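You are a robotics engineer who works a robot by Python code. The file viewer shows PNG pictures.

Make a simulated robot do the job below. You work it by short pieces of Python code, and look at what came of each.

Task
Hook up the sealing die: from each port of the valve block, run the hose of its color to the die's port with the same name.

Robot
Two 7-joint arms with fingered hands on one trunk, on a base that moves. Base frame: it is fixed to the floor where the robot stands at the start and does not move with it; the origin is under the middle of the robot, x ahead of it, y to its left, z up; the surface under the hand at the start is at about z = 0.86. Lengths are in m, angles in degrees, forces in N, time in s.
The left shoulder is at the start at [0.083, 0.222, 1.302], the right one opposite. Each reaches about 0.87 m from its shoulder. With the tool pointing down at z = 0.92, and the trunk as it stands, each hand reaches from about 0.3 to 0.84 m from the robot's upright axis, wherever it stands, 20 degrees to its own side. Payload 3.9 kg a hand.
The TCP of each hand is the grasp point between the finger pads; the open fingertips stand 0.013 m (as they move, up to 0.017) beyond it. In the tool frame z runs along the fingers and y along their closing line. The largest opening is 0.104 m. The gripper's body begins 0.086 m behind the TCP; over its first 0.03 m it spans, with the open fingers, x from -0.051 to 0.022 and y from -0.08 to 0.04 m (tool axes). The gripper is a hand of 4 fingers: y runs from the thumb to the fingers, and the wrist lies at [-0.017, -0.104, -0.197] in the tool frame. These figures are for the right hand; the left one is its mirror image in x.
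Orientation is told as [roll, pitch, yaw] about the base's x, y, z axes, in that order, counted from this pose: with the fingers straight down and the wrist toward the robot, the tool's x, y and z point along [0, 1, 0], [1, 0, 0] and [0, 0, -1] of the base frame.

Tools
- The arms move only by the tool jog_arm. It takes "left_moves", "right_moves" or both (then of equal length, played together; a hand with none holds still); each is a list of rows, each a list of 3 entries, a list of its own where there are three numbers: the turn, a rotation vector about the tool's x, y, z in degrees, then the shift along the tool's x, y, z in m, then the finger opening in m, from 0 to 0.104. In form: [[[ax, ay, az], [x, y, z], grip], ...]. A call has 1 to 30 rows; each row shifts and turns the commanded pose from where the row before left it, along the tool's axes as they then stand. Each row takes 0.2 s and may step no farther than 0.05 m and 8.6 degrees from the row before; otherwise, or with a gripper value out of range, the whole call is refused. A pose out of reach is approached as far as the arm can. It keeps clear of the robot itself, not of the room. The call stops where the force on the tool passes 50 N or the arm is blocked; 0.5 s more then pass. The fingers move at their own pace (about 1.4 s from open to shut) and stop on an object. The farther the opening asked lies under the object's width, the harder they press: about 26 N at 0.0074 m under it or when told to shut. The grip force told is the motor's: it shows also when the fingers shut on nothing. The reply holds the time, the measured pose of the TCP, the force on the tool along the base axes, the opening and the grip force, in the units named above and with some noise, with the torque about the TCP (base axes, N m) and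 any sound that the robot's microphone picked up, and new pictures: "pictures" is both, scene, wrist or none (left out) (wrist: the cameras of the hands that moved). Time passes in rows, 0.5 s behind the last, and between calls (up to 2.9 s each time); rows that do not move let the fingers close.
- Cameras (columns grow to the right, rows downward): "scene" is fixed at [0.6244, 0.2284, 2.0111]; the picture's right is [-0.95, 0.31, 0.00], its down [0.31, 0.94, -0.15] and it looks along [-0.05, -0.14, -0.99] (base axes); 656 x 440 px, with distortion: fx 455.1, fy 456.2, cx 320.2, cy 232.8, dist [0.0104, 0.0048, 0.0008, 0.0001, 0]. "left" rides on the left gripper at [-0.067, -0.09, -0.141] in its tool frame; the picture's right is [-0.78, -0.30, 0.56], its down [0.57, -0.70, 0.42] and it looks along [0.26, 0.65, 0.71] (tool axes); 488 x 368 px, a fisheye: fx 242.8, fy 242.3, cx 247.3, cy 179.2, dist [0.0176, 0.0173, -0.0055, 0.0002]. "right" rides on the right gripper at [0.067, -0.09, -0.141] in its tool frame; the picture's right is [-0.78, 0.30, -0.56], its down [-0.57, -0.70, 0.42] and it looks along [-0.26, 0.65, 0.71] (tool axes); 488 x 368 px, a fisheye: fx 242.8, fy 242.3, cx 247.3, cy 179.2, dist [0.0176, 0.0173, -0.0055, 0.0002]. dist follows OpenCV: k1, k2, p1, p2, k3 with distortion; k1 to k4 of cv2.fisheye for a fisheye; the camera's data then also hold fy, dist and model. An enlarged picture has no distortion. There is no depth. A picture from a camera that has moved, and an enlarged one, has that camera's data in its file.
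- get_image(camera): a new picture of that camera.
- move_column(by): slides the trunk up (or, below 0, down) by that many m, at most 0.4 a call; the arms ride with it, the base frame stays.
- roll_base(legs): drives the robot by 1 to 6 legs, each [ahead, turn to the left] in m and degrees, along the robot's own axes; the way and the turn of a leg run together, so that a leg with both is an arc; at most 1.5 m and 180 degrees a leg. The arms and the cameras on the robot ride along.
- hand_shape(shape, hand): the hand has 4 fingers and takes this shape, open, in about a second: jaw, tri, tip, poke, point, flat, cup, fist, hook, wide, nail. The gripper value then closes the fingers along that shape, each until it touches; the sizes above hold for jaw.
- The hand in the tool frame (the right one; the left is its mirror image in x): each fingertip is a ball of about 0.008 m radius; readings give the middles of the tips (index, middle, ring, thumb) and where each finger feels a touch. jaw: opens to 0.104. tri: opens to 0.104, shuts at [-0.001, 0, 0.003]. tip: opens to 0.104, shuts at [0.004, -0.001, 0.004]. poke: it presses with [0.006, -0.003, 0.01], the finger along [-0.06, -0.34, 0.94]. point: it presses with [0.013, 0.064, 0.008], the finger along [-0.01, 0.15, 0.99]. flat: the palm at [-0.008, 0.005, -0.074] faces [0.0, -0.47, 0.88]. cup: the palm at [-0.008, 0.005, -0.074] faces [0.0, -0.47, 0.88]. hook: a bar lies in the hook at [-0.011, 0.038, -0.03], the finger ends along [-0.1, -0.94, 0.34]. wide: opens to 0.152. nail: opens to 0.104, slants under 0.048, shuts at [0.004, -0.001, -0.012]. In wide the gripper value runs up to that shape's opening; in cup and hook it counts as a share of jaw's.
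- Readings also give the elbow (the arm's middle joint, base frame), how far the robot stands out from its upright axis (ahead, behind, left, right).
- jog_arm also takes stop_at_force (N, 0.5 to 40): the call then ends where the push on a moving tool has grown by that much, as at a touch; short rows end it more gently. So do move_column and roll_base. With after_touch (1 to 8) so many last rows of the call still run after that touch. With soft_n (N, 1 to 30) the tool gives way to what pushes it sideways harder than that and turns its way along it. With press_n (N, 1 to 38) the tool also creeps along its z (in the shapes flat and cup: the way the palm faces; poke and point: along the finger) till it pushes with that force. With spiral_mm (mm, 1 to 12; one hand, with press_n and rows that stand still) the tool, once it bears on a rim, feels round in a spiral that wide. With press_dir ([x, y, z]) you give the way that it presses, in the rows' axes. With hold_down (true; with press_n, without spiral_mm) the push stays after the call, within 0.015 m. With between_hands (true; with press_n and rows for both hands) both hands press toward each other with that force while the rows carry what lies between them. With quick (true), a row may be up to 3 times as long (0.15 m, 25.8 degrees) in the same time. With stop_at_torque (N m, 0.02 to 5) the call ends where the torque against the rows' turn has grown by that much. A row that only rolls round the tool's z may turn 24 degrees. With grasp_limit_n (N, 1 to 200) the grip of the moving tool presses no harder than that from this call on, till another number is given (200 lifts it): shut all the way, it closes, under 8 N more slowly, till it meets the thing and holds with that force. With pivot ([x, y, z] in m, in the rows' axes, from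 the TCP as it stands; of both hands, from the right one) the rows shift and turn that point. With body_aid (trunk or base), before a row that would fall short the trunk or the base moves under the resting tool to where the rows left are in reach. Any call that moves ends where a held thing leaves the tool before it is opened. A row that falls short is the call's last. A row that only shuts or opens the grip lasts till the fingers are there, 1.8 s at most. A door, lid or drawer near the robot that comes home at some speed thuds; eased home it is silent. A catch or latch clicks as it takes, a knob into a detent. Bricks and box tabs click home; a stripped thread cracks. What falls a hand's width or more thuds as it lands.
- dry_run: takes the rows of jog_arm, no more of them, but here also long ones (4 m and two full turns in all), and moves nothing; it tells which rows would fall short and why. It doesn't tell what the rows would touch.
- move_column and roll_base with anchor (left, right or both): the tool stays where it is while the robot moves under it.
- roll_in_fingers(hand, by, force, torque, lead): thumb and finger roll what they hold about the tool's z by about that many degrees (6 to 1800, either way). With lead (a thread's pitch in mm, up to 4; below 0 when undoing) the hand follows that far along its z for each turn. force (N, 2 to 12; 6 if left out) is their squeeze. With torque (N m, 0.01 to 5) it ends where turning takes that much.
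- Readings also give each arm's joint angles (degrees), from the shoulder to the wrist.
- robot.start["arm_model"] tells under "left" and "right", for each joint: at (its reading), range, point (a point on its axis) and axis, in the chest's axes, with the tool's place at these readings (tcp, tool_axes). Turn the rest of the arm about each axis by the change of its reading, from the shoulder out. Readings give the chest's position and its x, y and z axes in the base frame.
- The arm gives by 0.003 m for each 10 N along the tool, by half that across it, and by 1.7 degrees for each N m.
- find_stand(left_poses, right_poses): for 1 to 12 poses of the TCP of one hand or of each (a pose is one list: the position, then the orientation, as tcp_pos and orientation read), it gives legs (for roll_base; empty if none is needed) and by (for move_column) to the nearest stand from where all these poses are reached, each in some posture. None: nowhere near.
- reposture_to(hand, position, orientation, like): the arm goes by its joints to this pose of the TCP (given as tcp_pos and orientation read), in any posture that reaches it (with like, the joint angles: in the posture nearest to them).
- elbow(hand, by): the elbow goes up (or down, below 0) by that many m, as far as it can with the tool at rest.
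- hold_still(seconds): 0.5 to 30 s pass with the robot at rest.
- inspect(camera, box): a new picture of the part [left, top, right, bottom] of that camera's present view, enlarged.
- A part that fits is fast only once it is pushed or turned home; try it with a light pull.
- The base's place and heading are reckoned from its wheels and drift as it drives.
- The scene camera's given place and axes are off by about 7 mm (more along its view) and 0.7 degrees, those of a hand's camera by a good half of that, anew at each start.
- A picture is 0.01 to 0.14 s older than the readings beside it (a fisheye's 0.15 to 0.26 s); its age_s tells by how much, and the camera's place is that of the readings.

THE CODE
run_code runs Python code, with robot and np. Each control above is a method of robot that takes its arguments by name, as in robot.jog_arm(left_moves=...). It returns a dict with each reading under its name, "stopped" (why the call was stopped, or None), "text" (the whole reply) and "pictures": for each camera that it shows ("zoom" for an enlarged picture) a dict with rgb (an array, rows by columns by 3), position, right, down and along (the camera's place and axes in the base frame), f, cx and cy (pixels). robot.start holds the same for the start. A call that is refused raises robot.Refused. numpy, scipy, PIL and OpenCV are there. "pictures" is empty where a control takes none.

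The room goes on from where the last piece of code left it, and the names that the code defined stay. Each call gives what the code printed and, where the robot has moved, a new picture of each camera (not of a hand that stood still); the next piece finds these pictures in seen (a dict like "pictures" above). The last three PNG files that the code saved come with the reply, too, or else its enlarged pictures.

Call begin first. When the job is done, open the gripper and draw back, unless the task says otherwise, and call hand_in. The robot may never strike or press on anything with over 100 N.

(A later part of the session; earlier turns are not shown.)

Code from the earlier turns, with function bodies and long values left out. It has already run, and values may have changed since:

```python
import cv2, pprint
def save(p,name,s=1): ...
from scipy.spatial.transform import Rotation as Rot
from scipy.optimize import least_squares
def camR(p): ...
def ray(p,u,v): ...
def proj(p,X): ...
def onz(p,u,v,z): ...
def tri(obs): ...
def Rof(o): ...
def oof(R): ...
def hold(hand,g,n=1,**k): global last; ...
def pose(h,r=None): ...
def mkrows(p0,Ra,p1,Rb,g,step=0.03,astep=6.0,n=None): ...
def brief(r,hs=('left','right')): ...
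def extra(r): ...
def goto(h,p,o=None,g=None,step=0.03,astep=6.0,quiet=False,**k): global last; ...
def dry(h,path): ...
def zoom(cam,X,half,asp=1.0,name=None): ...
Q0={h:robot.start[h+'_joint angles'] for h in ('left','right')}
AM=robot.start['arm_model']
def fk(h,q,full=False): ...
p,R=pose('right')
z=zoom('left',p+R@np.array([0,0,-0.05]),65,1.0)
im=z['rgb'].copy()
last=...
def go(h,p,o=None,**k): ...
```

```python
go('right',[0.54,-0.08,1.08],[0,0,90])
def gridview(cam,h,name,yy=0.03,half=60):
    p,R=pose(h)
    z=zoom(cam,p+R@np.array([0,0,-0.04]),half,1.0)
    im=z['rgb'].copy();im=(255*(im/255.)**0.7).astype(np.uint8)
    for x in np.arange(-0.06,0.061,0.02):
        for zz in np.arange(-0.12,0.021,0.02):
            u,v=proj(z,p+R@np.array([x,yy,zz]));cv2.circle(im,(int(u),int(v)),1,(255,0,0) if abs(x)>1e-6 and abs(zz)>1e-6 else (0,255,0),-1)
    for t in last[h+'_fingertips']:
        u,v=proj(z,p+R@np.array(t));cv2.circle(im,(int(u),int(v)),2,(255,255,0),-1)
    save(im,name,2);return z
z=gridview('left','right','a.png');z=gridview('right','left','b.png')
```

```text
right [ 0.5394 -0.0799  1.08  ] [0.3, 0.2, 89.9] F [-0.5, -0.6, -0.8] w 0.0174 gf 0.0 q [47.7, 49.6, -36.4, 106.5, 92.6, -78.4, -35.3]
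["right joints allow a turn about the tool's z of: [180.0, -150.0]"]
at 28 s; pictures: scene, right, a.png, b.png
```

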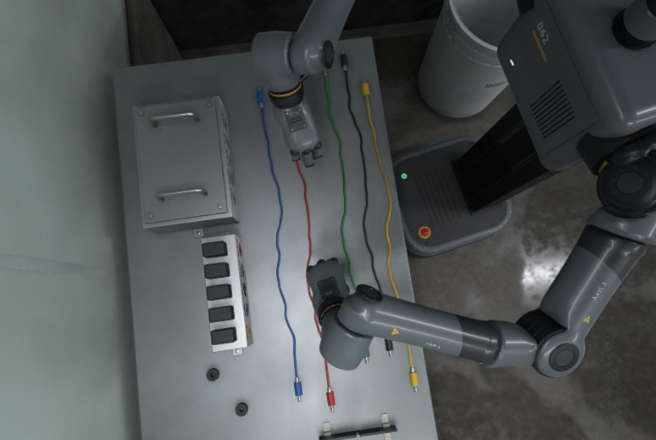

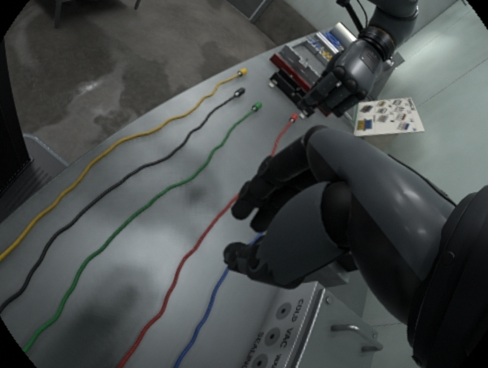

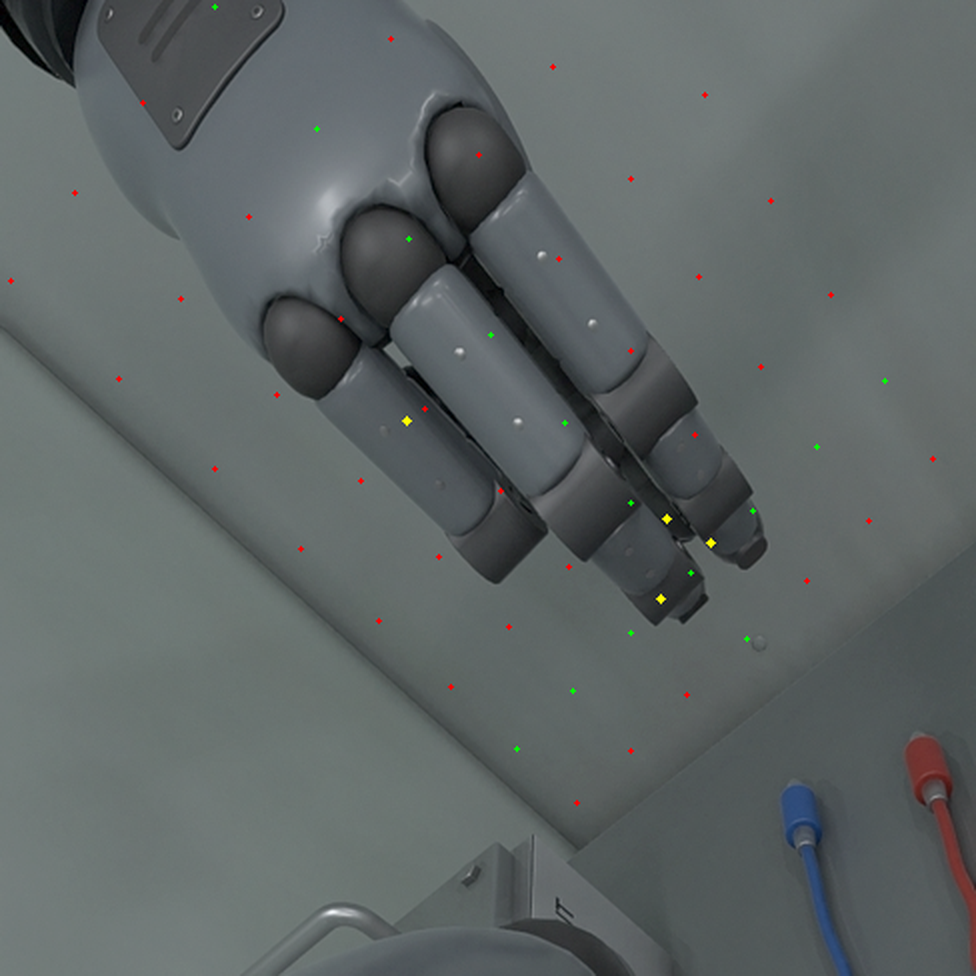

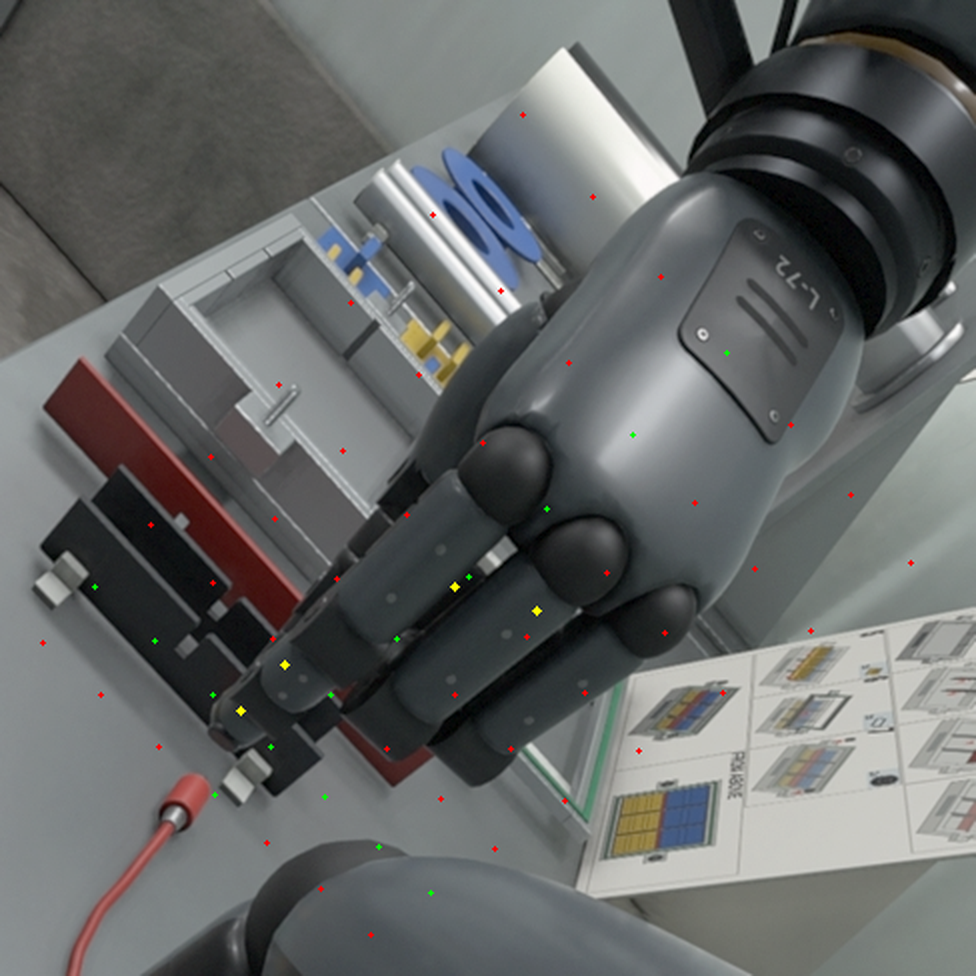

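```python
def unit(v): v=np.array(v,float);return v/np.linalg.norm(v)
def hd(deg): return np.array([np.cos(np.radians(deg)),np.sin(np.radians(deg)),0])
DOWN=np.array([0,0,-1.]);UP=-DOWN
Nn=hd(-10.3);Ll=hd(79.7)
def gframe(h,th,skew=1.0):
    m=np.array([1,1,1.]) if h=='right' else np.array([-1,1,1.])
    c=unit([0.0073*skew,0.033,0.001]);x=np.array([1.,0,0]);x=unit(x-c*(x@c));z=np.cross(x,c)
    t=np.radians(th);a=-np.cos(t)*x+np.sin(t)*z;d=np.sin(t)*x+np.cos(t)*z
    return a*m,d*m,np.array([0.0037,-0.0005,0.0035])*m
def Rmap(at,dt,a,d):
    dt=unit(dt-at*(dt@at));d=unit(d-a*(d@a))
    return np.array([a,d,np.cross(a,d)]).T@np.array([at,dt,np.cross(at,dt)])
def gpose(h,P,a,th=50,d=DOWN):
    at,dt,M=gframe(h,th);R=Rmap(at,dt,unit(a),d);return np.array(P)-R@M,R
def pl(p,R): return list(map(float,p))+list(map(float,oof(R)))
PORT={('die',n):np.array(x) for n,x in zip(['COLD','VAC','WARM','AIR','VENT'],[[0.7325,-0.0678,0.9088],[0.7234,-0.1146,0.909],[0.7161,-0.1619,0.9076],[0.7071,-0.2082,0.9087],[0.6993,-0.2553,0.9074]])}
PORT.update({('blk',n):np.array(x) for n,x in zip(['VAC','AIR','VENT','COLD','WARM'],[[0.786,0.2403,0.91],[0.778,0.1949,0.91],[0.77,0.1486,0.9085],[0.762,0.1019,0.9102],[0.754,0.056,0.9099]])})
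Lp=[pl(*gpose('left',PORT['blk',n]-0.02*Nn,Nn)) for n in ('VAC','WARM')]+[pl(*gpose('left',q,Ll)) for q in ([0.74,0.405,0.869],[0.672,0.45,0.869],[0.466,0.47,0.869],[0.495,0.375,0.869])]
Rp=[pl(*gpose('right',PORT['die',n]-0.02*Nn,Nn)) for n in ('COLD','VENT')]+[pl(*gpose('right',q,-Ll)) for q in ([0.61,-0.325,0.869],[0.546,-0.28,0.869],[0.365,-0.357,0.869],[0.337,-0.26,0.869])]
print(np.array(Lp));print(np.array(Rp))
print(robot.find_stand(left_poses=Lp,right_poses=Rp)['text'])
print(robot.find_stand(left_poses=Lp)['text'])
print(robot.find_stand(right_poses=Rp)['text'])
```

```text
[[  0.7661   0.2443   0.9151  49.5599 -10.6483 -93.5503]
 [  0.7341   0.06     0.915   49.5599 -10.6483 -93.5503]
 [  0.7395   0.4048   0.8741  49.5599 -10.6483  -3.5503]
 [  0.6715   0.4498   0.8741  49.5599 -10.6483  -3.5503]
 [  0.4655   0.4698   0.8741  49.5599 -10.6483  -3.5503]
 [  0.4945   0.3748   0.8741  49.5599 -10.6483  -3.5503]]
[[  0.7124  -0.0646   0.9139 -49.5599 -10.6483  72.9503]
 [  0.6792  -0.2521   0.9125 -49.5599 -10.6483  72.9503]
 [  0.6096  -0.3246   0.8741 -49.5599 -10.6483 -17.0497]
 [  0.5456  -0.2796   0.8741 -49.5599 -10.6483 -17.0497]
 [  0.3646  -0.3566   0.8741 -49.5599 -10.6483 -17.0497]
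 [  0.3366  -0.2596   0.8741 -49.5599 -10.6483 -17.0497]]
legs: [[0.0, 45.0], [0.1061, 0.0], [0.0, -45.0]]
by: -0.1
legs: [[0.0, 45.0], [0.1061, 0.0], [0.0, -45.0]]
by: -0.1
legs: []
by: -0.1
at 28 s; pictures: scene
```

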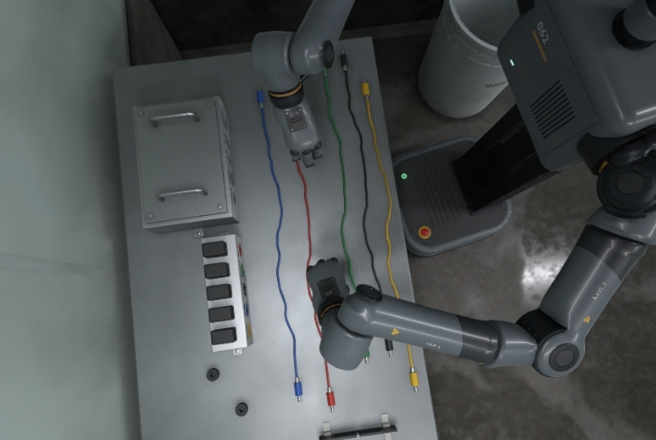

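```python
go('left',[0.33,0.48,1.03],[0,0,-70])
pic=robot.get_image(camera='left')['pictures']['left']
save((255*(pic['rgb']/255.)**0.6).astype(np.uint8),'a.png',2)
print(last['stands out'])
```

```text
left [0.3303 0.4812 1.0314] [0.2, 0.4, -70.1] F [0.1, -0.1, 0.0] w 0.0161 gf 0.1 q [-38.5, 67.6, 38.8, 112.6, 111.8, -84.8, -72.1]
["left joints allow a turn about the tool's z of: [130.0, -200.0]"]
[0.604, 0.235, 0.633, 0.479]
at 31 s; pictures: scene, left, a.png
```

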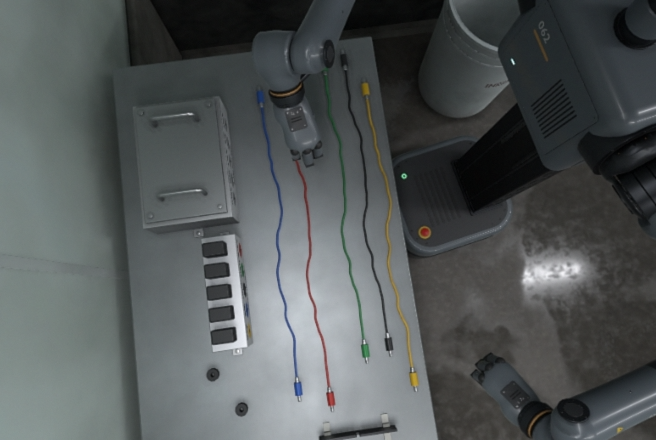

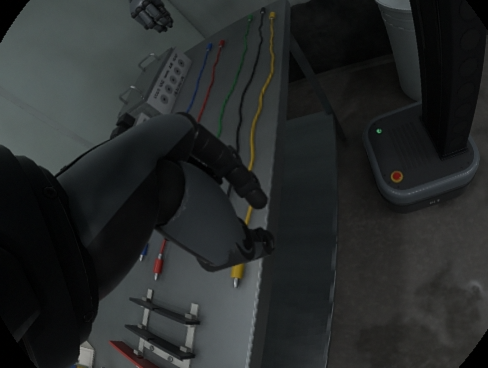

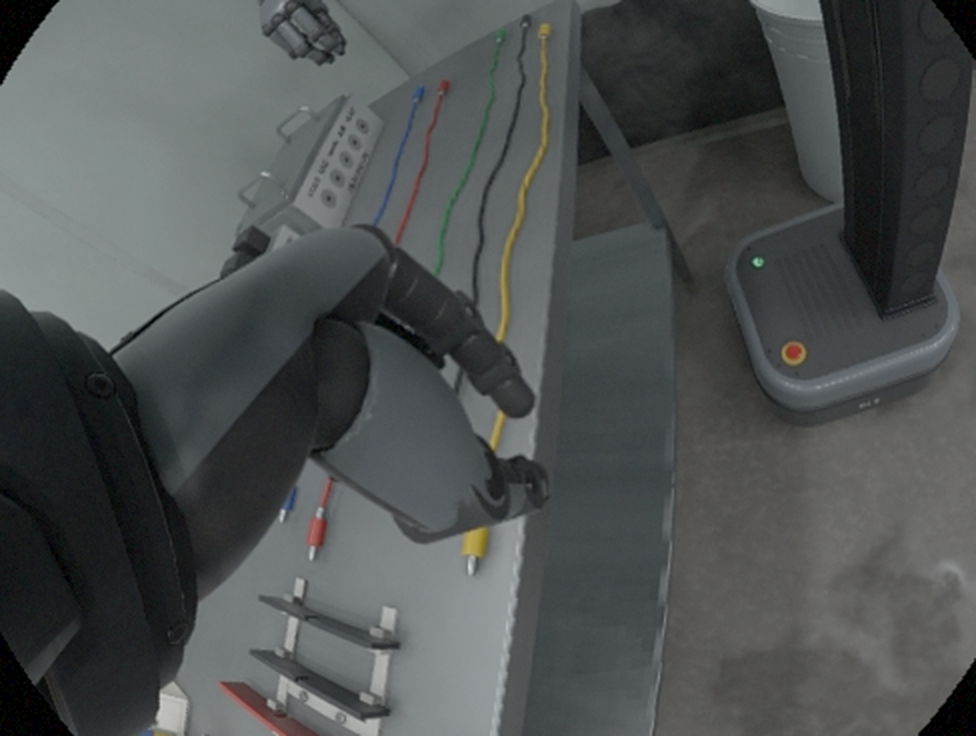

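```python
foot=onz(pic,688/2,280/2,0.0);print('foot',foot)
for z in (0.12,0.16,0.2,0.25): print(z,[onz(pic,u/2,v/2,z) for u,v in [(665,228),(673,400),(668,600)]])
sc=seen['scene']
print('led',tri([(pic,758/2,262/2),(sc,404,176)]),'estop',tri([(pic,794/2,352/2),(sc,425,232)]))
for z in (0.15,0.2): print(z,[onz(pic,u/2,v/2,z) for u,v in [(726,270),(740,320),(760,380),(810,408),(940,360)]])
```

```text
foot [ 0.3268 -0.3296  0.    ]
0.12 [array([ 0.3335, -0.4436,  0.12  ]), array([0.4292, 0.0739, 0.12  ]), array([0.5059, 0.5217, 0.12  ])]
0.16 [array([ 0.3298, -0.4061,  0.16  ]), array([0.4219, 0.0917, 0.16  ]), array([0.4956, 0.5225, 0.16  ])]
0.2 [array([ 0.3261, -0.3687,  0.2   ]), array([0.4146, 0.1095, 0.2   ]), array([0.4854, 0.5232, 0.2   ])]
0.25 [array([ 0.3215, -0.3218,  0.25  ]), array([0.4054, 0.1317, 0.25  ]), array([0.4726, 0.5241, 0.25  ])]
led (array([ 0.1419, -0.1433,  0.2215]), array([0.0041, 0.0041])) estop (array([0.1397, 0.098 , 0.2205]), array([0.0041, 0.0041]))
0.15 [array([ 0.2141, -0.2072,  0.15  ]), array([ 0.223 , -0.0578,  0.15  ]), array([0.2206, 0.1019, 0.15  ]), array([0.1336, 0.1966, 0.15  ]), array([-0.1739,  0.1881,  0.15  ])]
0.2 [array([ 0.2152, -0.1705,  0.2   ]), array([ 0.2237, -0.0285,  0.2   ]), array([0.2214, 0.1234, 0.2   ]), array([0.1386, 0.2135, 0.2   ]), array([-0.1539,  0.2054,  0.2   ])]
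at 31 s; pictures: none, as the robot has not moved
```

```python
def ik(h,p,R,q0,chest,head=0):
    Rc=Rot.from_euler('z',head,degrees=True).as_matrix()
    pc=Rc.T@(np.array(p)-chest);Rt=Rc.T@R
    rg=np.array(AM[h]['range']);mid=rg.mean(1);hw=(rg[:,1]-rg[:,0])/2
    def f(q):
        pp,RR=fk(h,q)
        return np.r_[(pp-pc)*100,Rot.from_matrix(RR.T@Rt).as_rotvec()*20,0.15*((q-mid)/hw)**3]
    s=least_squares(f,np.clip(q0,rg[:,0]+1,rg[:,1]-1),bounds=(rg[:,0],rg[:,1]),max_nfev=60)
    q=s.x;pp,RR,pts=fk(h,q,True)
    return q,np.linalg.norm(s.fun[:6]),np.min(hw-abs(q-mid)),pts@Rc.T+chest
for chest in ([0.09,0,1.18],[0.09,0,1.25],[0.0,0,1.18]):
    print('chest',chest)
    for h,PP in (('left',Lp),('right',Rp)):
        for w in PP:
            q,e,m,pts=ik(h,w[:3],Rof(w[3:]),[40,55,-25,95,90,-80,0],np.array(chest))
            print(h,np.round(w[:3],2),np.round(q),'err %.2f marg %.0f'%(e,m),'elb',np.round(pts[3],2),'wr',np.round(pts[5],2))
```

```text
chest [0.09, 0, 1.18]
left [0.77 0.24 0.92] [  22.   51.  -15.   95.   97.  -47. -100.] err 0.00 marg 49 elb [0.29 0.43 1.02] wr [0.64 0.38 1.03]
left [0.73 0.06 0.91] [ 33.  50. -45. 109.  57. -26. -54.] err 0.00 marg 35 elb [0.33 0.41 1.03] wr [0.6  0.2  1.03]
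left [0.74 0.4  0.87] [ 23.  49. -40.  92. -15. -69.  36.] err 0.00 marg 46 elb [0.29 0.42 1.01] wr [0.6  0.27 0.99]
left [0.67 0.45 0.87] [ 10.  62. -36. 105. -14. -67.  42.] err 0.00 marg 39 elb [0.23 0.47 1.04] wr [0.53 0.32 0.99]
left [0.47 0.47 0.87] [-13. 110. -50. 136. -24. -73.  90.] err 0.00 marg 8 elb [0.17 0.5  1.25] wr [0.33 0.34 0.99]
left [0.49 0.37 0.87] [-20.  64. -33. 134. -33. -82.  47.] err 0.00 marg 10 elb [0.11 0.47 1.04] wr [0.36 0.24 0.99]
right [ 0.71 -0.06  0.91] [ 33.  51. -57. 112.   1. -34.   7.] err 0.00 marg 32 elb [ 0.32 -0.42  1.03] wr [ 0.54 -0.15  1.03]
right [ 0.68 -0.25  0.91] [ 12.  80. -42. 114. -10.  -5.  25.] err 0.00 marg 30 elb [ 0.22 -0.5   1.12] wr [ 0.51 -0.33  1.03]
right [ 0.61 -0.32  0.87] [  14.   34.  -39.  105.  -32. -103.   38.] err 0.00 marg 12 elb [ 0.26 -0.36  0.94] wr [ 0.53 -0.15  0.99]
right [ 0.55 -0.28  0.87] [ -2.  11. -31. 110. -59. -96.  24.] err 0.02 marg 19 elb [ 0.17 -0.26  0.89] wr [ 0.46 -0.11  0.99]
right [ 0.36 -0.36  0.87] [-40.  35. -32. 139. -60. -92.  40.] err 0.01 marg 5 elb [-0.01 -0.36  0.99] wr [ 0.28 -0.19  0.99]
right [ 0.34 -0.26  0.87] [-44.  16. -47. 133. -84. -91.  36.] err 0.00 marg 11 elb [-0.04 -0.26  0.97] wr [ 0.25 -0.09  0.99]
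chest [0.09, 0, 1.25]
left [0.77 0.24 0.92] [  21.   45.  -16.   87.   98.  -46. -110.] err 0.00 marg 57 elb [0.29 0.41 1.07] wr [0.64 0.38 1.03]
left [0.73 0.06 0.91] [ 33.  48. -54. 101.  57. -17. -56.] err 0.00 marg 43 elb [0.33 0.41 1.09] wr [0.6  0.2  1.03]
left [0.74 0.4  0.87] [ 20.  41. -39.  80. -25. -61.  40.] err 0.00 marg 54 elb [0.28 0.39 1.04] wr [0.6  0.27 0.99]
left [0.67 0.45 0.87] [  8.  54. -38.  94. -24. -61.  46.] err 0.00 marg 50 elb [0.22 0.44 1.07] wr [0.53 0.32 0.99]
left [0.47 0.47 0.87] [-15.  90. -50. 123. -33. -72.  82.] err 0.00 marg 21 elb [0.15 0.51 1.23] wr [0.33 0.34 0.99]
left [0.49 0.37 0.87] [-15.  62. -42. 123. -39. -79.  56.] err 0.00 marg 21 elb [0.12 0.47 1.1 ] wr [0.36 0.24 0.99]
right [ 0.71 -0.06  0.91] [ 23.  41. -53. 103.  -6. -27.   1.] err 0.00 marg 41 elb [ 0.29 -0.39  1.05] wr [ 0.54 -0.15  1.03]
right [ 0.68 -0.25  0.91] [  5.  66. -38. 109.   8.  -6.  -6.] err 0.00 marg 35 elb [ 0.2  -0.48  1.12] wr [ 0.51 -0.33  1.03]
right [ 0.61 -0.32  0.87] [ 10.  27. -38.  94. -38. -95.  43.] err 0.00 marg 20 elb [ 0.24 -0.34  0.99] wr [ 0.53 -0.15  0.99]
right [ 0.55 -0.28  0.87] [ -1.  19. -38. 102. -52. -97.  39.] err 0.01 marg 18 elb [ 0.18 -0.3   0.97] wr [ 0.46 -0.11  0.99]
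right [ 0.36 -0.36  0.87] [-34.  42. -39. 128. -56. -94.  54.] err 0.01 marg 16 elb [ 0.02 -0.39  1.06] wr [ 0.28 -0.19  0.99]
right [ 0.34 -0.26  0.87] [-42.  18. -45. 122. -80. -89.  47.] err 0.00 marg 22 elb [-0.03 -0.27  1.03] wr [ 0.25 -0.09  0.99]
chest [0.0, 0, 1.18]
left [0.77 0.24 0.92] [  41.   38.  -15.   66.   95.  -55. -111.] err 0.00 marg 60 elb [0.28 0.37 1.03] wr [0.64 0.38 1.03]
left [0.73 0.06 0.91] [ 42.  36. -38.  86.  74. -34. -77.] err 0.00 marg 58 elb [0.29 0.35 1.02] wr [0.6  0.2  1.03]
left [0.74 0.4  0.87] [ 39.  40. -45.  67. -12. -60.  36.] err 0.00 marg 55 elb [0.27 0.37 1.02] wr [0.6  0.27 0.99]
left [0.67 0.45 0.87] [ 24.  50. -37.  84. -13. -61.  34.] err 0.00 marg 54 elb [0.2  0.42 1.01] wr [0.53 0.32 0.99]
left [0.47 0.47 0.87] [-17.  77. -25. 123. -19. -67.  55.] err 0.00 marg 21 elb [0.04 0.5  1.1 ] wr [0.33 0.34 0.99]
left [0.49 0.37 0.87] [ -2.  56. -35. 122. -25. -80.  40.] err 0.00 marg 22 elb [0.08 0.45 1.  ] wr [0.36 0.24 0.99]
right [ 0.71 -0.06  0.91] [ 37.  37. -48.  94.  18. -31. -17.] err 0.00 marg 50 elb [ 0.27 -0.36  1.01] wr [ 0.54 -0.15  1.03]
right [ 0.68 -0.25  0.91] [ 29.  69. -47. 104.  41. -12. -25.] err 0.00 marg 40 elb [ 0.19 -0.47  1.09] wr [ 0.51 -0.33  1.03]
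right [ 0.61 -0.32  0.87] [ 29.  31. -42.  86. -23. -98.  41.] err 0.01 marg 17 elb [ 0.24 -0.34  0.97] wr [ 0.53 -0.15  0.99]
right [ 0.55 -0.28  0.87] [  23.   30.  -45.   98.  -29. -107.   41.] err 0.00 marg 8 elb [ 0.21 -0.34  0.95] wr [ 0.46 -0.11  0.99]
right [ 0.36 -0.36  0.87] [-27.  10. -22. 127. -64. -80.  21.] err 0.00 marg 17 elb [-0.04 -0.26  0.91] wr [ 0.28 -0.19  0.99]
right [ 0.34 -0.26  0.87] [-29.   4. -38. 124. -78. -89.  25.] err 0.00 marg 20 elb [-0.05 -0.22  0.91] wr [ 0.25 -0.09  0.99]
at 31 s; pictures: none, as the robot has not moved
```

```python
go('left',[0.5,0.3,1.14],[0,0,-30]);go('right',[0.52,-0.2,1.14],[0,0,20])
last=robot.move_column(by=-0.08);brief(last);print(last['chest position'])
# hand masks (polygon in the right picture; mirrored for left about cx)
maskR=np.array([(215,262),(222,195),(262,148),(312,117),(372,133),(488,170),(488,368),(400,368),(340,268),(300,296),(240,285)],np.float32)
maskL=np.array([(494.6-u,v) for u,v in maskR],np.float32)
def visible(cam,uv,m=12):
    u,v=uv
    if not(m<u<488-m and m<v<368-m) or np.hypot(u-247,v-179)>255: return False
    return cv2.pointPolygonTest(maskR if cam=='right' else maskL,(float(u),float(v)),True)<-m
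def zbox(cam,u,v,half):
    W,H=(656,440) if cam=='scene' else (488,368)
    l=int(np.clip(u-half,0,W-2*half));t=int(np.clip(v-half,0,H-2*half))
    return robot.inspect(camera=cam,box=[l,t,l+2*half,t+2*half])['pictures']['zoom']
def rectify(z,C,e1,e2,half=0.026,res=0.0002):
    n=int(round(2*half/res))+1;s=np.linspace(-half,half,n)
    A,B=np.meshgrid(s,s);X=C+A[...,None]*e1+B[...,None]*e2
    uv=proj(z,X.reshape(-1,3)).reshape(n,n,2).astype(np.float32)
    return cv2.remap(z['rgb'],uv[...,0],uv[...,1],cv2.INTER_LINEAR),s
tiles=[]
for cam,dev in (('left','blk'),('right','die')):
    pic=robot.get_image(camera=cam)['pictures'][cam];row=[]
    for k,C in PORT.items():
        if k[0]!=dev: continue
        uv=proj(pic,C);print(cam,k,uv,visible(cam,uv))
        z=zbox(cam,*uv,40);row.append(rectify(z,C,-Ll,DOWN)[0])
    tiles.append(np.hstack(row))
save(np.vstack(tiles),'a.png')
```

```text
left [0.4981 0.2995 1.1408] [-0.2, -0.1, -29.8] F [-0.6, 0.0, 0.4] w 0.0161 gf 0.0 q [-24.3, 107.8, 24.2, 127.9, 98.1, -42.3, 10.2]
["left joints allow a turn about the tool's z of: [100.0, -140.0]"]
right [ 0.5203 -0.2017  1.1385] [0.0, 0.0, 20.3] F [-0.2, -0.3, -1.1] w 0.0174 gf 0.1 q [28.0, 74.5, -22.0, 134.4, 62.2, -72.7, 39.2]
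["right joints allow a turn about the tool's z of: [120.0, -210.0]"]
left [0.5003 0.2993 1.0601] [-0.1, -0.1, -29.9] F [-1.3, 0.4, 0.3] w 0.0161 gf 0.1 q [-23.6, 107.9, 23.5, 128.0, 98.1, -42.2, 10.2]
right [ 0.5198 -0.2024  1.0592] [-0.1, 0.0, 20.2] F [0.4, -0.3, 0.1] w 0.0174 gf 0.0 q [28.2, 74.9, -22.4, 134.4, 62.2, -72.3, 39.4]
[-0.0005, -0.0, 1.219]
left ('blk', 'VAC') [214.0663 158.1456] False
left ('blk', 'AIR') [228.3272 140.5802] False
left ('blk', 'VENT') [243.2846 123.3631] True
left ('blk', 'COLD') [257.2586 105.6672] True
left ('blk', 'WARM') [271.1648  89.6304] True
right ('die', 'COLD') [219.2116 122.5119] True
right ('die', 'VAC') [232.2993 143.9796] True
right ('die', 'WARM') [246.3565 166.9364] False
right ('die', 'AIR') [260.7179 189.9297] False
right ('die', 'VENT') [274.9656 213.704 ] False
at 38 s; pictures: scene, right, left, a.png
```

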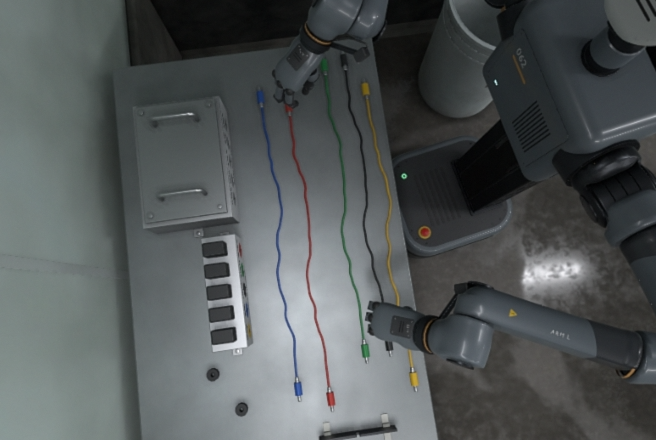

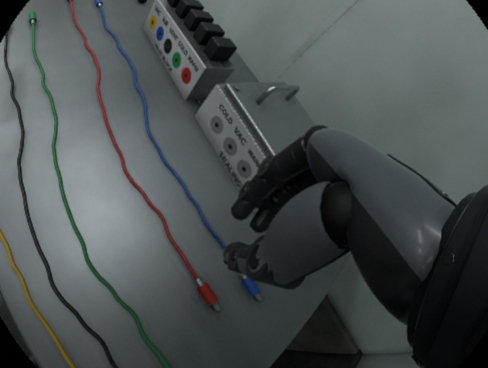

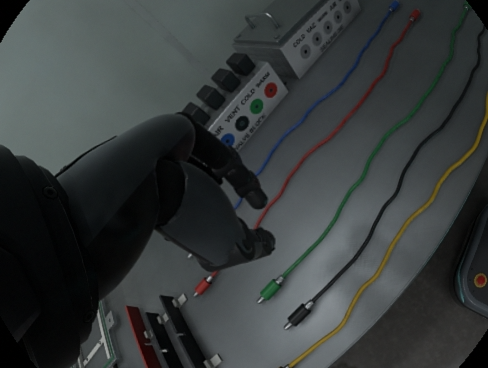

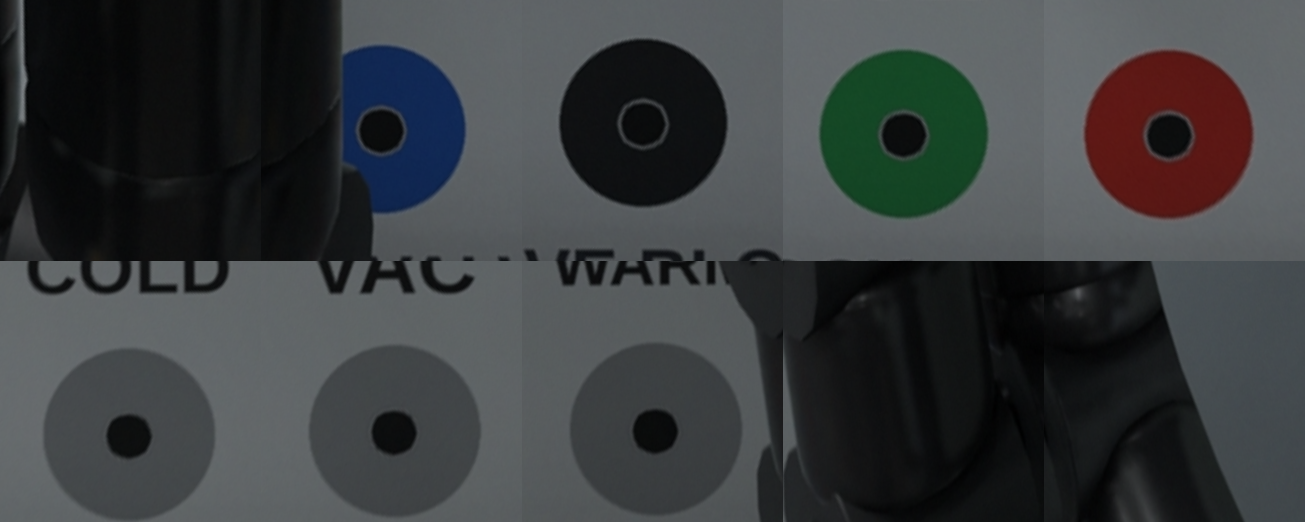

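```python
from scipy import ndimage as ndi
def ringfit(img,s,r0=0.017):
    res=s[1]-s[0];f=ndi.gaussian_filter(img.astype(float),(1.5,1.5,0))
    gy,gx=np.gradient(f,axis=(0,1));g=np.sqrt((gx**2+gy**2).sum(2))
    g=np.minimum(g,np.percentile(g,93)).astype(np.float32)
    r=r0/res;k=int(r+6);yy,xx=np.mgrid[-k:k+1,-k:k+1];T=np.exp(-(np.hypot(xx,yy)-r)**2/18).astype(np.float32)
    m=cv2.matchTemplate(g,T,cv2.TM_CCORR);j,i=np.unravel_index(m.argmax(),m.shape);c=np.array([i+k,j+k],float)
    an=np.linspace(0,2*np.pi,90,endpoint=False);rr=np.arange(r-9,r+9,0.25)
    for it in range(2):
        xs=c[0]+np.outer(np.cos(an),rr);ys=c[1]+np.outer(np.sin(an),rr)
        pr=np.stack([ndi.map_coordinates(f[...,ch],[ys,xs],order=1,mode='nearest') for ch in range(3)],-1)
        d=ndi.gaussian_filter1d(np.linalg.norm(np.gradient(pr,axis=1),axis=2),4,axis=1);re=rr[d.argmax(1)]
        A=np.c_[np.ones(90),np.cos(an),np.sin(an),np.cos(2*an),np.sin(2*an)]
        so=least_squares(lambda x:A@x-re,[r,0,0,0,0],loss='cauchy',f_scale=0.7);c=c+so.x[1:3]
    return s[0]+c*res,so.x[0]*res,np.mean(abs(so.fun)<1.2)
OBS=[]
def toolpose_from_cam(cam,pic): return None
def meanpose(h,n=1):
    global last
    ps=[];Rs=[]
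    last=robot.hold_still(seconds=0.5)
    return pose(h)
def collect(cam,keys=None,store=True,fix=None,maxd=0.5):
    global last
    last=robot.hold_still(seconds=0.6)
    r=robot.get_image(camera=cam);pic=r['pictures'][cam];out=[]
    if fix: pic=fix(cam,pic)
    for k,C in PORT.items():
        if keys and k not in keys: continue
        uv=proj(pic,C);v=C-pic['position']
        if not visible(cam,uv) or np.linalg.norm(v)>maxd or unit(v)@Nn<0.35: continue
        z0=zbox(cam,*uv,40);z=fix(cam,z0) if fix else z0
        img,s=rectify(z,C,-Ll,DOWN,half=0.03)
        c,rad,q=ringfit(img,s)
        X=C-Ll*c[0]+DOWN*c[1];u,w=proj(z,X)
        ob=dict(cam=cam,key=k,pic={a:b for a,b in z0.items() if a!='rgb'},uv=(u,w),q=q,rad=rad,X=X,view=len(VIEWS))
        if q>0.8 and abs(rad-0.017)<0.001:
            out.append(ob)
            if store: OBS.append(ob)
    if store: VIEWS.append((cam,pose(cam)))
    print(cam,[(o['key'][0][0]+o['key'][1],round(o['q'],2),round(o['rad']*1000,1)) for o in out])
    return out
VIEWS=[]
o=collect('left');o=collect('right')
for p,ori in [([0.6,0.27,1.02],[0,0,-10]),([0.58,0.2,1.02],[0,0,25]),([0.6,0.15,1.0],[20,-20,-20]),gpose('left',PORT['blk','WARM']-0.13*Nn+0.09*UP,Nn)]:
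    go('left',p,ori,quiet=True);brief(last,['left']);o=collect('left')
```

```text
left []
right [('dCOLD', np.float64(1.0), np.float64(17.1)), ('dVAC', np.float64(1.0), np.float64(17.1))]
left [0.5956 0.2707 1.02  ] [-0.4, 0.1, -9.8] F [-0.7, 0.1, 0.3] w 0.0161 gf 0.0 q [-49.4, 141.3, 33.2, 112.6, 79.9, -22.4, 57.2]
left [('dCOLD', np.float64(1.0), np.float64(16.5)), ('dVAC', np.float64(1.0), np.float64(16.5)), ('bVAC', np.float64(0.91), np.float64(16.4)), ('bAIR', np.float64(1.0), np.float64(16.4)), ('bVENT', np.float64(1.0), np.float64(16.4)), ('bCOLD', np.float64(1.0), np.float64(16.4)), ('bWARM', np.float64(1.0), np.float64(16.5))]
left [0.5803 0.2013 1.0196] [0.0, -0.2, 25.0] F [-0.6, 0.6, 0.0] w 0.0161 gf 0.0 q [-65.3, 147.0, 57.9, 116.9, 64.8, -59.8, 105.4]
left [('bVAC', np.float64(1.0), np.float64(16.0)), ('bAIR', np.float64(1.0), np.float64(16.0)), ('bVENT', np.float64(1.0), np.float64(16.1)), ('bCOLD', np.float64(1.0), np.float64(16.1)), ('bWARM', np.float64(1.0), np.float64(16.1))]
Traceback (most recent call last):
  File "code17", line 47, in <module>
    go('left',p,ori,quiet=True);brief(last,['left']);o=collect('left')
    ~~^^^^^^^^^^^^^^^^^^^^^^^^^
  File "code10", line 10, in go
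    raise RuntimeError('dry: '+t)
RuntimeError: dry: left hand would fall short: row 1 (row 1: joint 1, 2 at its end (1 is at the shoulder); short by 0.06 m and 49.0 degrees; another posture of the arm reaches the last pose; with body_aid the robot looks for a place from which the rows are in reach)
left fingertips at the last pose, as now bent (base frame): [[0.616, 0.137, 0.998], [0.58, 0.15, 1.042], [0.578, 0.167, 1.054], [0.586, 0.155, 0.991]]
at 44 s; pictures: scene, left, 091_zoom.png, 092_zoom.png, 093_zoom.png
```

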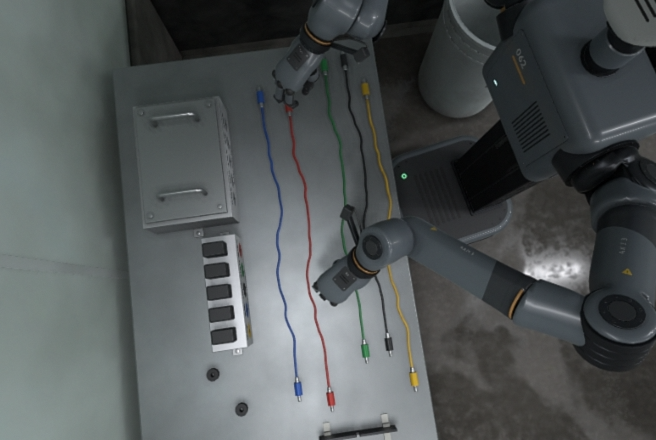

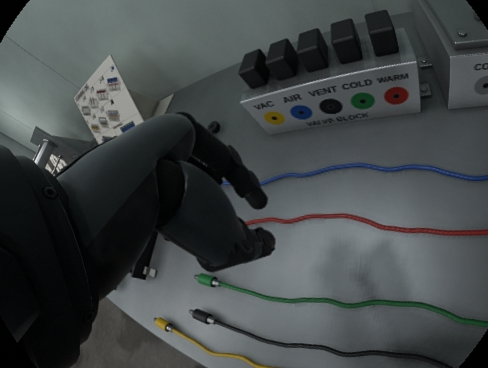

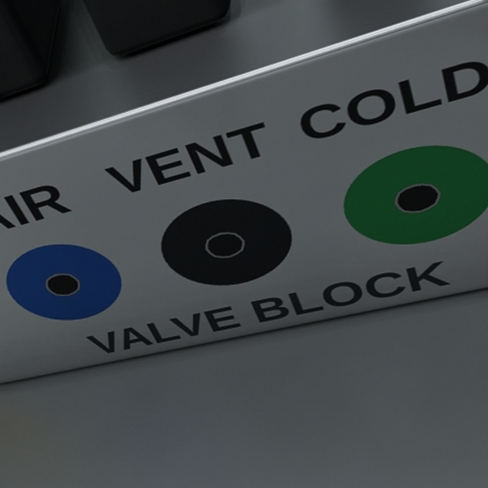

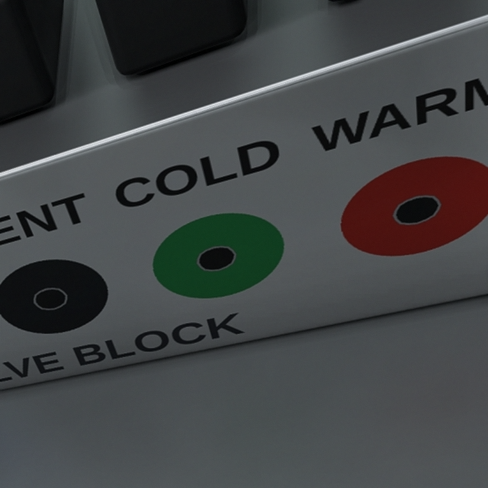

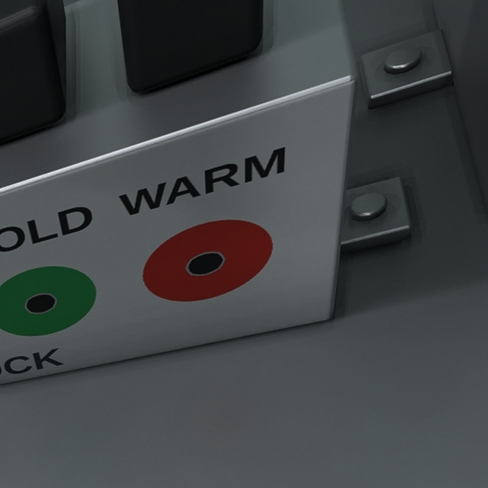

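```python
def collect(cam,keys=None,store=True,fix=None,maxd=0.55):
    global last
    last=robot.hold_still(seconds=0.6)
    r=robot.get_image(camera=cam);pic=r['pictures'][cam];out=[]
    if fix: pic=fix(cam,pic)
    for k,C in PORT.items():
        if keys and k not in keys: continue
        uv=proj(pic,C);v=C-pic['position']
        if not visible(cam,uv) or np.linalg.norm(v)>maxd or unit(v)@Nn<0.35: continue
        z0=zbox(cam,*uv,int(np.clip(0.034/np.linalg.norm(v)*260,40,70)));z=fix(cam,z0) if fix else z0
        img,s=rectify(z,C,-Ll,DOWN,half=0.03)
        c,rad,q=ringfit(img,s,0.0165)
        X=C-Ll*c[0]+DOWN*c[1];u,w=proj(z,X)
        ob=dict(cam=cam,key=k,pic={a:b for a,b in z0.items() if a!='rgb'},uv=(u,w),q=q,rad=rad,X=X,view=len(VIEWS))
        if q>0.8 and abs(rad-0.0165)<0.0017:
            out.append(ob)
            if store: OBS.append(ob)
    if store: VIEWS.append((cam,pose(cam)))
    print(cam,' '.join('%s%s:%.2f/%.1f'%(o['key'][0][0],o['key'][1],o['q'],o['rad']*1000) for o in out))
    return out
print(last['left_elbow'])
last=robot.elbow(hand='left',by=-0.25);brief(last,['left']);print(last['left_elbow'],extra(last))
save(np.zeros((8,8,3),np.uint8),'a.png')
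```

```text
[0.2437, 0.3956, 1.358]
left [0.5805 0.2013 1.0195] [0.1, 0.0, 25.0] F [1.3, -0.4, -0.5] w 0.0161 gf 0.0 q [-65.2, 147.0, 57.9, 116.9, 64.8, -59.7, 105.3]
[0.2437, 0.3956, 1.358] ['left hand out of reach, approached as far as the arm can: row 1']
at 44 s; pictures: scene, a.png
```

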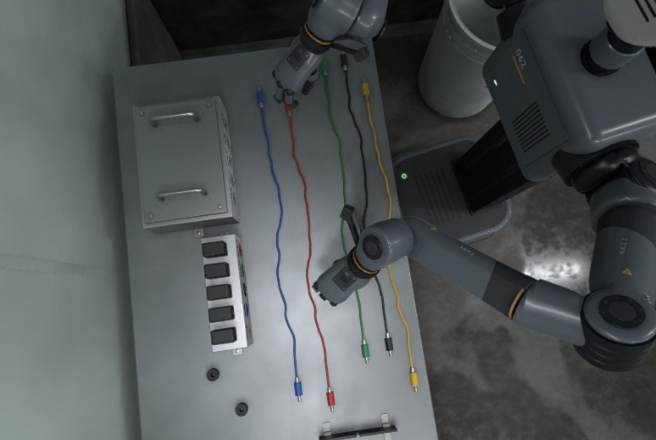

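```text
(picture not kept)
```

```python
def chest(): return np.array(last['chest position'])
def repo(h,p,o,q0=[35,50,-30,100,70,-70,20]):
    global last
    R=o if np.shape(o)==(3,3) else Rof(o)
    q,e,m,pts=ik(h,p,R,q0,chest())
    print('ik',np.round(q),round(e,3),round(m),'elbow',pts[3])
    last=robot.reposture_to(hand=h,position=list(map(float,p)),orientation=list(map(float,oof(R))),like=list(map(float,q)));brief(last,[h])
print(dry('left',[([0.58,0.28,1.1],[0,0,0])]))
go('left',[0.58,0.28,1.1],[0,0,0])
repo('left',[0.58,0.28,1.1],[0,0,-20])
```

```text
every row is in reach
left fingertips at the last pose, as now bent (base frame): [[0.597, 0.27, 1.095], [0.577, 0.289, 1.146], [0.574, 0.308, 1.154], [0.563, 0.278, 1.097]]
left [0.5818 0.2776 1.1   ] [-0.1, -0.4, 0.2] F [0.1, -0.3, 0.4] w 0.0161 gf 0.0 q [-50.1, 129.5, 49.7, 116.4, 81.8, -44.8, 58.2]
["left joints allow a turn about the tool's z of: [80.0, -60.0]"]
ik [ 38.  83. -25. 118.  78. -67.  25.] 0.003 26 elbow [0.1846 0.4935 1.2168]
left [0.581  0.2805 1.1003] [0.0, 0.0, -20.1] F [-0.2, 0.0, -0.1] w 0.0161 gf 0.0 q [36.2, 80.8, -23.5, 118.3, 76.5, -67.8, 24.6]
at 49 s; pictures: scene, left
```

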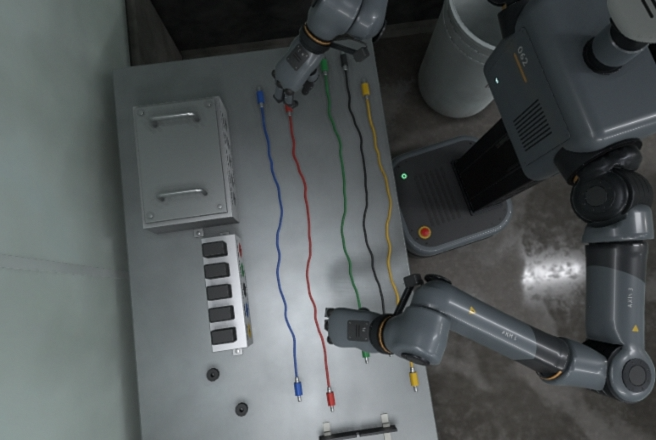

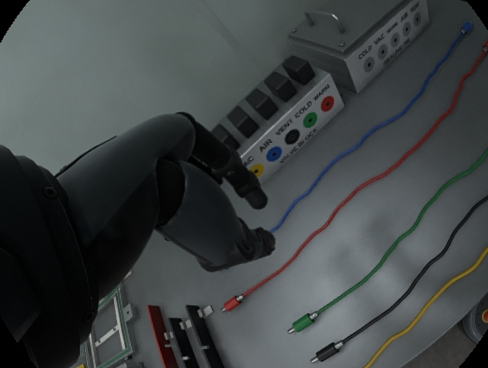

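```python
o=collect('left')
def camh(h,p,R): return (np.array(p)+R@np.array([0.067 if h=='right' else -0.067,-0.09,-0.141]))
plan=[([0.64,0.2,1.0],Rof([15,-15,-20])),
 gpose('left',PORT['blk','WARM']-0.12*Nn+0.07*UP,hd(20),35),
 gpose('left',PORT['blk','WARM']-0.11*Nn+0.04*UP,Nn),
 gpose('left',PORT['blk','VENT']-0.07*Nn+0.03*UP,Nn),
 gpose('left',PORT['blk','COLD']-0.12*Nn+0.09*UP,hd(50),50)]
for p,R in plan:
    go('left',p,R,quiet=True);brief(last,['left']);print('   elbow',last['left_elbow'],'cam',camh('left',p,R));o=collect('left')
save(np.zeros((8,8,3),np.uint8),'a.png')
```

```text
left dCOLD:1.00/16.6 bAIR:1.00/16.5 bVENT:1.00/16.5 bCOLD:1.00/16.5 bWARM:1.00/16.6
left [0.6377 0.1985 0.9991] [15.2, -15.2, -20.2] F [0.5, 0.1, -0.1] w 0.0161 gf 0.0 q [34.5, 60.6, -43.7, 116.6, 22.4, -59.6, 42.1]
   elbow [0.2252, 0.4504, 1.1109] cam [0.4948 0.1451 1.0915]
left dCOLD:1.00/16.6 dVAC:1.00/16.6 bVENT:1.00/16.5 bCOLD:1.00/16.5 bWARM:1.00/16.6
left [0.6389 0.0779 0.9862] [34.6, -8.5, -60.7] F [0.0, -0.5, -0.6] w 0.0161 gf 0.1 q [46.7, 54.7, -58.8, 113.6, 25.3, -46.8, 11.4]
   elbow [0.2756, 0.4153, 1.1206] cam [0.4697 0.0999 1.0489]
left dCOLD:1.00/16.9 dVAC:1.00/16.9 dWARM:1.00/17.0 dAIR:1.00/17.0 dVENT:1.00/17.1 bVAC:1.00/16.7 bAIR:1.00/16.7
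left [0.6441 0.0762 0.9534] [49.7, -10.7, -93.1] F [-1.0, 0.4, 0.1] w 0.0161 gf 0.0 q [51.7, 64.0, -74.1, 106.6, 32.1, -5.1, -13.7]
   elbow [0.2648, 0.4417, 1.1574] cam [0.501  0.1812 0.9781]
left dVAC:1.00/17.0 dWARM:1.00/17.1 dAIR:1.00/17.1 dVENT:1.00/17.1 bVENT:1.00/16.8 bCOLD:1.00/16.8
left [0.7028 0.1604 0.9451] [49.4, -10.8, -93.7] F [0.0, 0.4, 0.1] w 0.0161 gf 0.2 q [70.0, 66.4, -98.4, 89.8, 37.1, 17.3, -8.0]
   elbow [0.2858, 0.4321, 1.2146] cam [0.5563 0.2667 0.9667]
left dCOLD:1.00/17.0 dVAC:1.00/17.0 dWARM:1.00/17.1 dAIR:1.00/17.0 dVENT:0.99/17.1 bVAC:1.00/16.7 bAIR:1.00/16.7
left [0.6417 0.1235 1.0046] [49.5, -10.9, -33.7] F [0.0, -0.4, 0.7] w 0.0161 gf 0.0 q [32.5, 31.7, -46.7, 108.0, -15.2, -75.5, 15.0]
   elbow [0.2535, 0.3352, 1.015] cam [0.4805 0.0499 1.0284]
left dCOLD:1.00/16.7 bVAC:1.00/16.4 bAIR:1.00/16.5 bVENT:1.00/16.5 bCOLD:1.00/16.5 bWARM:1.00/16.6
at 61 s; pictures: scene, left, a.png
```

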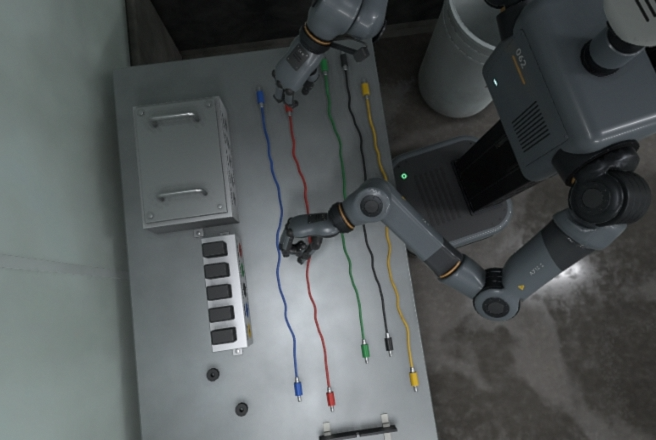

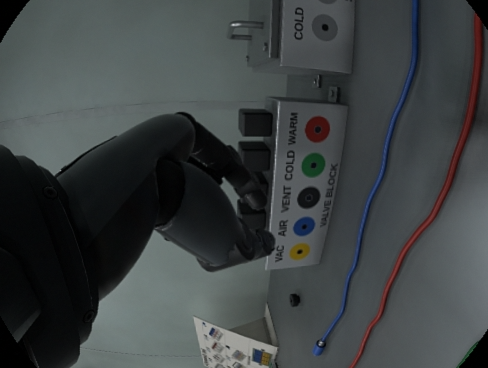

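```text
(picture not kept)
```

```python
go('left',[0.62,0.33,1.04],[20,-10,-20]);o=collect('left')
last=robot.hand_shape(shape='tip',hand='right');hold('right',0.018,2)
plan=[([0.56,-0.2,1.03],Rof([0,0,-5])),([0.57,-0.12,1.03],Rof([0,0,-35])),([0.58,-0.15,1.0],Rof([-15,-15,0])),
 gpose('right',PORT['die','COLD']-0.12*Nn+0.07*UP,hd(-40),35),
 gpose('right',PORT['die','COLD']-0.11*Nn+0.04*UP,Nn),
 gpose('right',PORT['die','WARM']-0.07*Nn+0.03*UP,Nn),
 gpose('right',PORT['die','VAC']-0.12*Nn+0.09*UP,hd(-70),50)]
for p,R in plan:
    go('right',p,R,quiet=True);brief(last,['right']);print('   elbow',last['right_elbow'],'cam',camh('right',p,R));o=collect('right')
save(np.zeros((8,8,3),np.uint8),'a.png')
```

```text
left [0.6209 0.3285 1.0384] [20.1, -9.9, -19.8] F [0.8, 0.5, -0.1] w 0.0161 gf 0.1 q [18.7, 46.5, -8.0, 116.5, 29.7, -75.0, 5.2]
["left joints allow a turn about the tool's z of: [200.0, -210.0]"]
left bVAC:1.00/16.5 bAIR:1.00/16.5 bVENT:1.00/16.5 bCOLD:1.00/16.6 bWARM:1.00/16.6
right [ 0.5614 -0.2     1.0307] [0.2, 0.0, -5.2] F [-0.2, 0.2, -0.4] w 0.0176 gf 0.1 q [36.6, 64.2, -35.8, 127.6, 42.6, -85.5, 64.5]
   elbow [0.2248, -0.4564, 1.1321] cam [ 0.4762 -0.1254  1.171 ]
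right dCOLD:1.00/17.2 dVAC:1.00/17.1 dWARM:1.00/17.2 dAIR:1.00/17.2 bAIR:0.99/16.8 bVENT:0.96/16.8 bCOLD:1.00/17.0 bWARM:1.00/17.0
right [ 0.5686 -0.1194  1.0309] [0.0, 0.0, -34.9] F [-1.5, -0.3, 0.3] w 0.0176 gf 0.1 q [53.2, 43.0, -50.9, 116.6, 33.4, -113.1, 97.0]
   elbow [0.3127, -0.3652, 1.1182] cam [ 0.5347 -0.0135  1.171 ]
right dCOLD:1.00/17.0 dVAC:1.00/17.0 dWARM:1.00/17.0 dAIR:1.00/17.0 bCOLD:1.00/16.9 bWARM:1.00/16.9
right [ 0.5793 -0.1508  0.9981] [-14.9, -15.2, 0.0] F [-0.3, 0.6, 0.2] w 0.0176 gf 0.0 q [49.4, 58.9, -64.5, 125.1, 14.2, -86.8, 74.0]
   elbow [0.2723, -0.4252, 1.1399] cam [ 0.4623 -0.0488  1.0915]
right dCOLD:1.00/17.1 dVAC:1.00/17.1 dWARM:1.00/17.2 bCOLD:1.00/17.0 bWARM:1.00/17.0
right [ 0.6159 -0.0488  0.9843] [-34.8, -8.5, 41.0] F [-0.3, 0.3, 0.0] w 0.0176 gf 0.1 q [61.3, 49.4, -76.5, 113.9, 13.6, -67.8, 43.9]
   elbow [0.3189, -0.3786, 1.1553] cam [ 0.4506 -0.0106  1.0478]
right dWARM:1.00/17.0 dAIR:1.00/17.0 dVENT:1.00/17.0 bVAC:1.00/16.7 bAIR:1.00/16.7 bVENT:1.00/16.8 bCOLD:1.00/16.8 bWARM:1.00/16.8
right [ 0.6231 -0.0478  0.9527] [-49.6, -10.9, 73.0] F [0.2, 0.3, 0.7] w 0.0176 gf 0.1 q [53.4, 58.4, -79.8, 110.2, -11.5, -32.2, 36.6]
   elbow [0.278, -0.4226, 1.1444] cam [ 0.4516 -0.096   0.977 ]
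right dVAC:1.00/16.7 dWARM:1.00/16.8 bVAC:1.00/16.4 bAIR:1.00/16.5 bVENT:1.00/16.5 bCOLD:1.00/16.6
right [ 0.645  -0.149   0.9448] [-49.4, -10.5, 72.7] F [0.6, 1.0, -0.7] w 0.0176 gf 0.1 q [45.4, 68.7, -72.6, 105.1, -18.0, -16.0, 41.2]
   elbow [0.2358, -0.4604, 1.1553] cam [ 0.4746 -0.1972  0.9658]
right dAIR:1.00/16.8 dVENT:0.89/16.8 bVAC:0.94/16.5 bAIR:1.00/16.5 bVENT:1.00/16.5 bCOLD:1.00/16.6 bWARM:1.00/16.6
right [ 0.6062 -0.094   1.0029] [-49.3, -11.0, 13.2] F [0.8, -0.2, -0.2] w 0.0176 gf 0.0 q [58.3, 34.2, -73.8, 103.9, 0.2, -104.2, 47.7]
   elbow [0.3324, -0.3173, 1.1071] cam [0.4769 0.0318 1.0272]
right dCOLD:1.00/17.1 dVAC:1.00/17.0 dWARM:1.00/17.1 dAIR:1.00/17.1 dVENT:1.00/17.2 bWARM:1.00/17.0
at 83 s; pictures: scene, right, left, a.png
```

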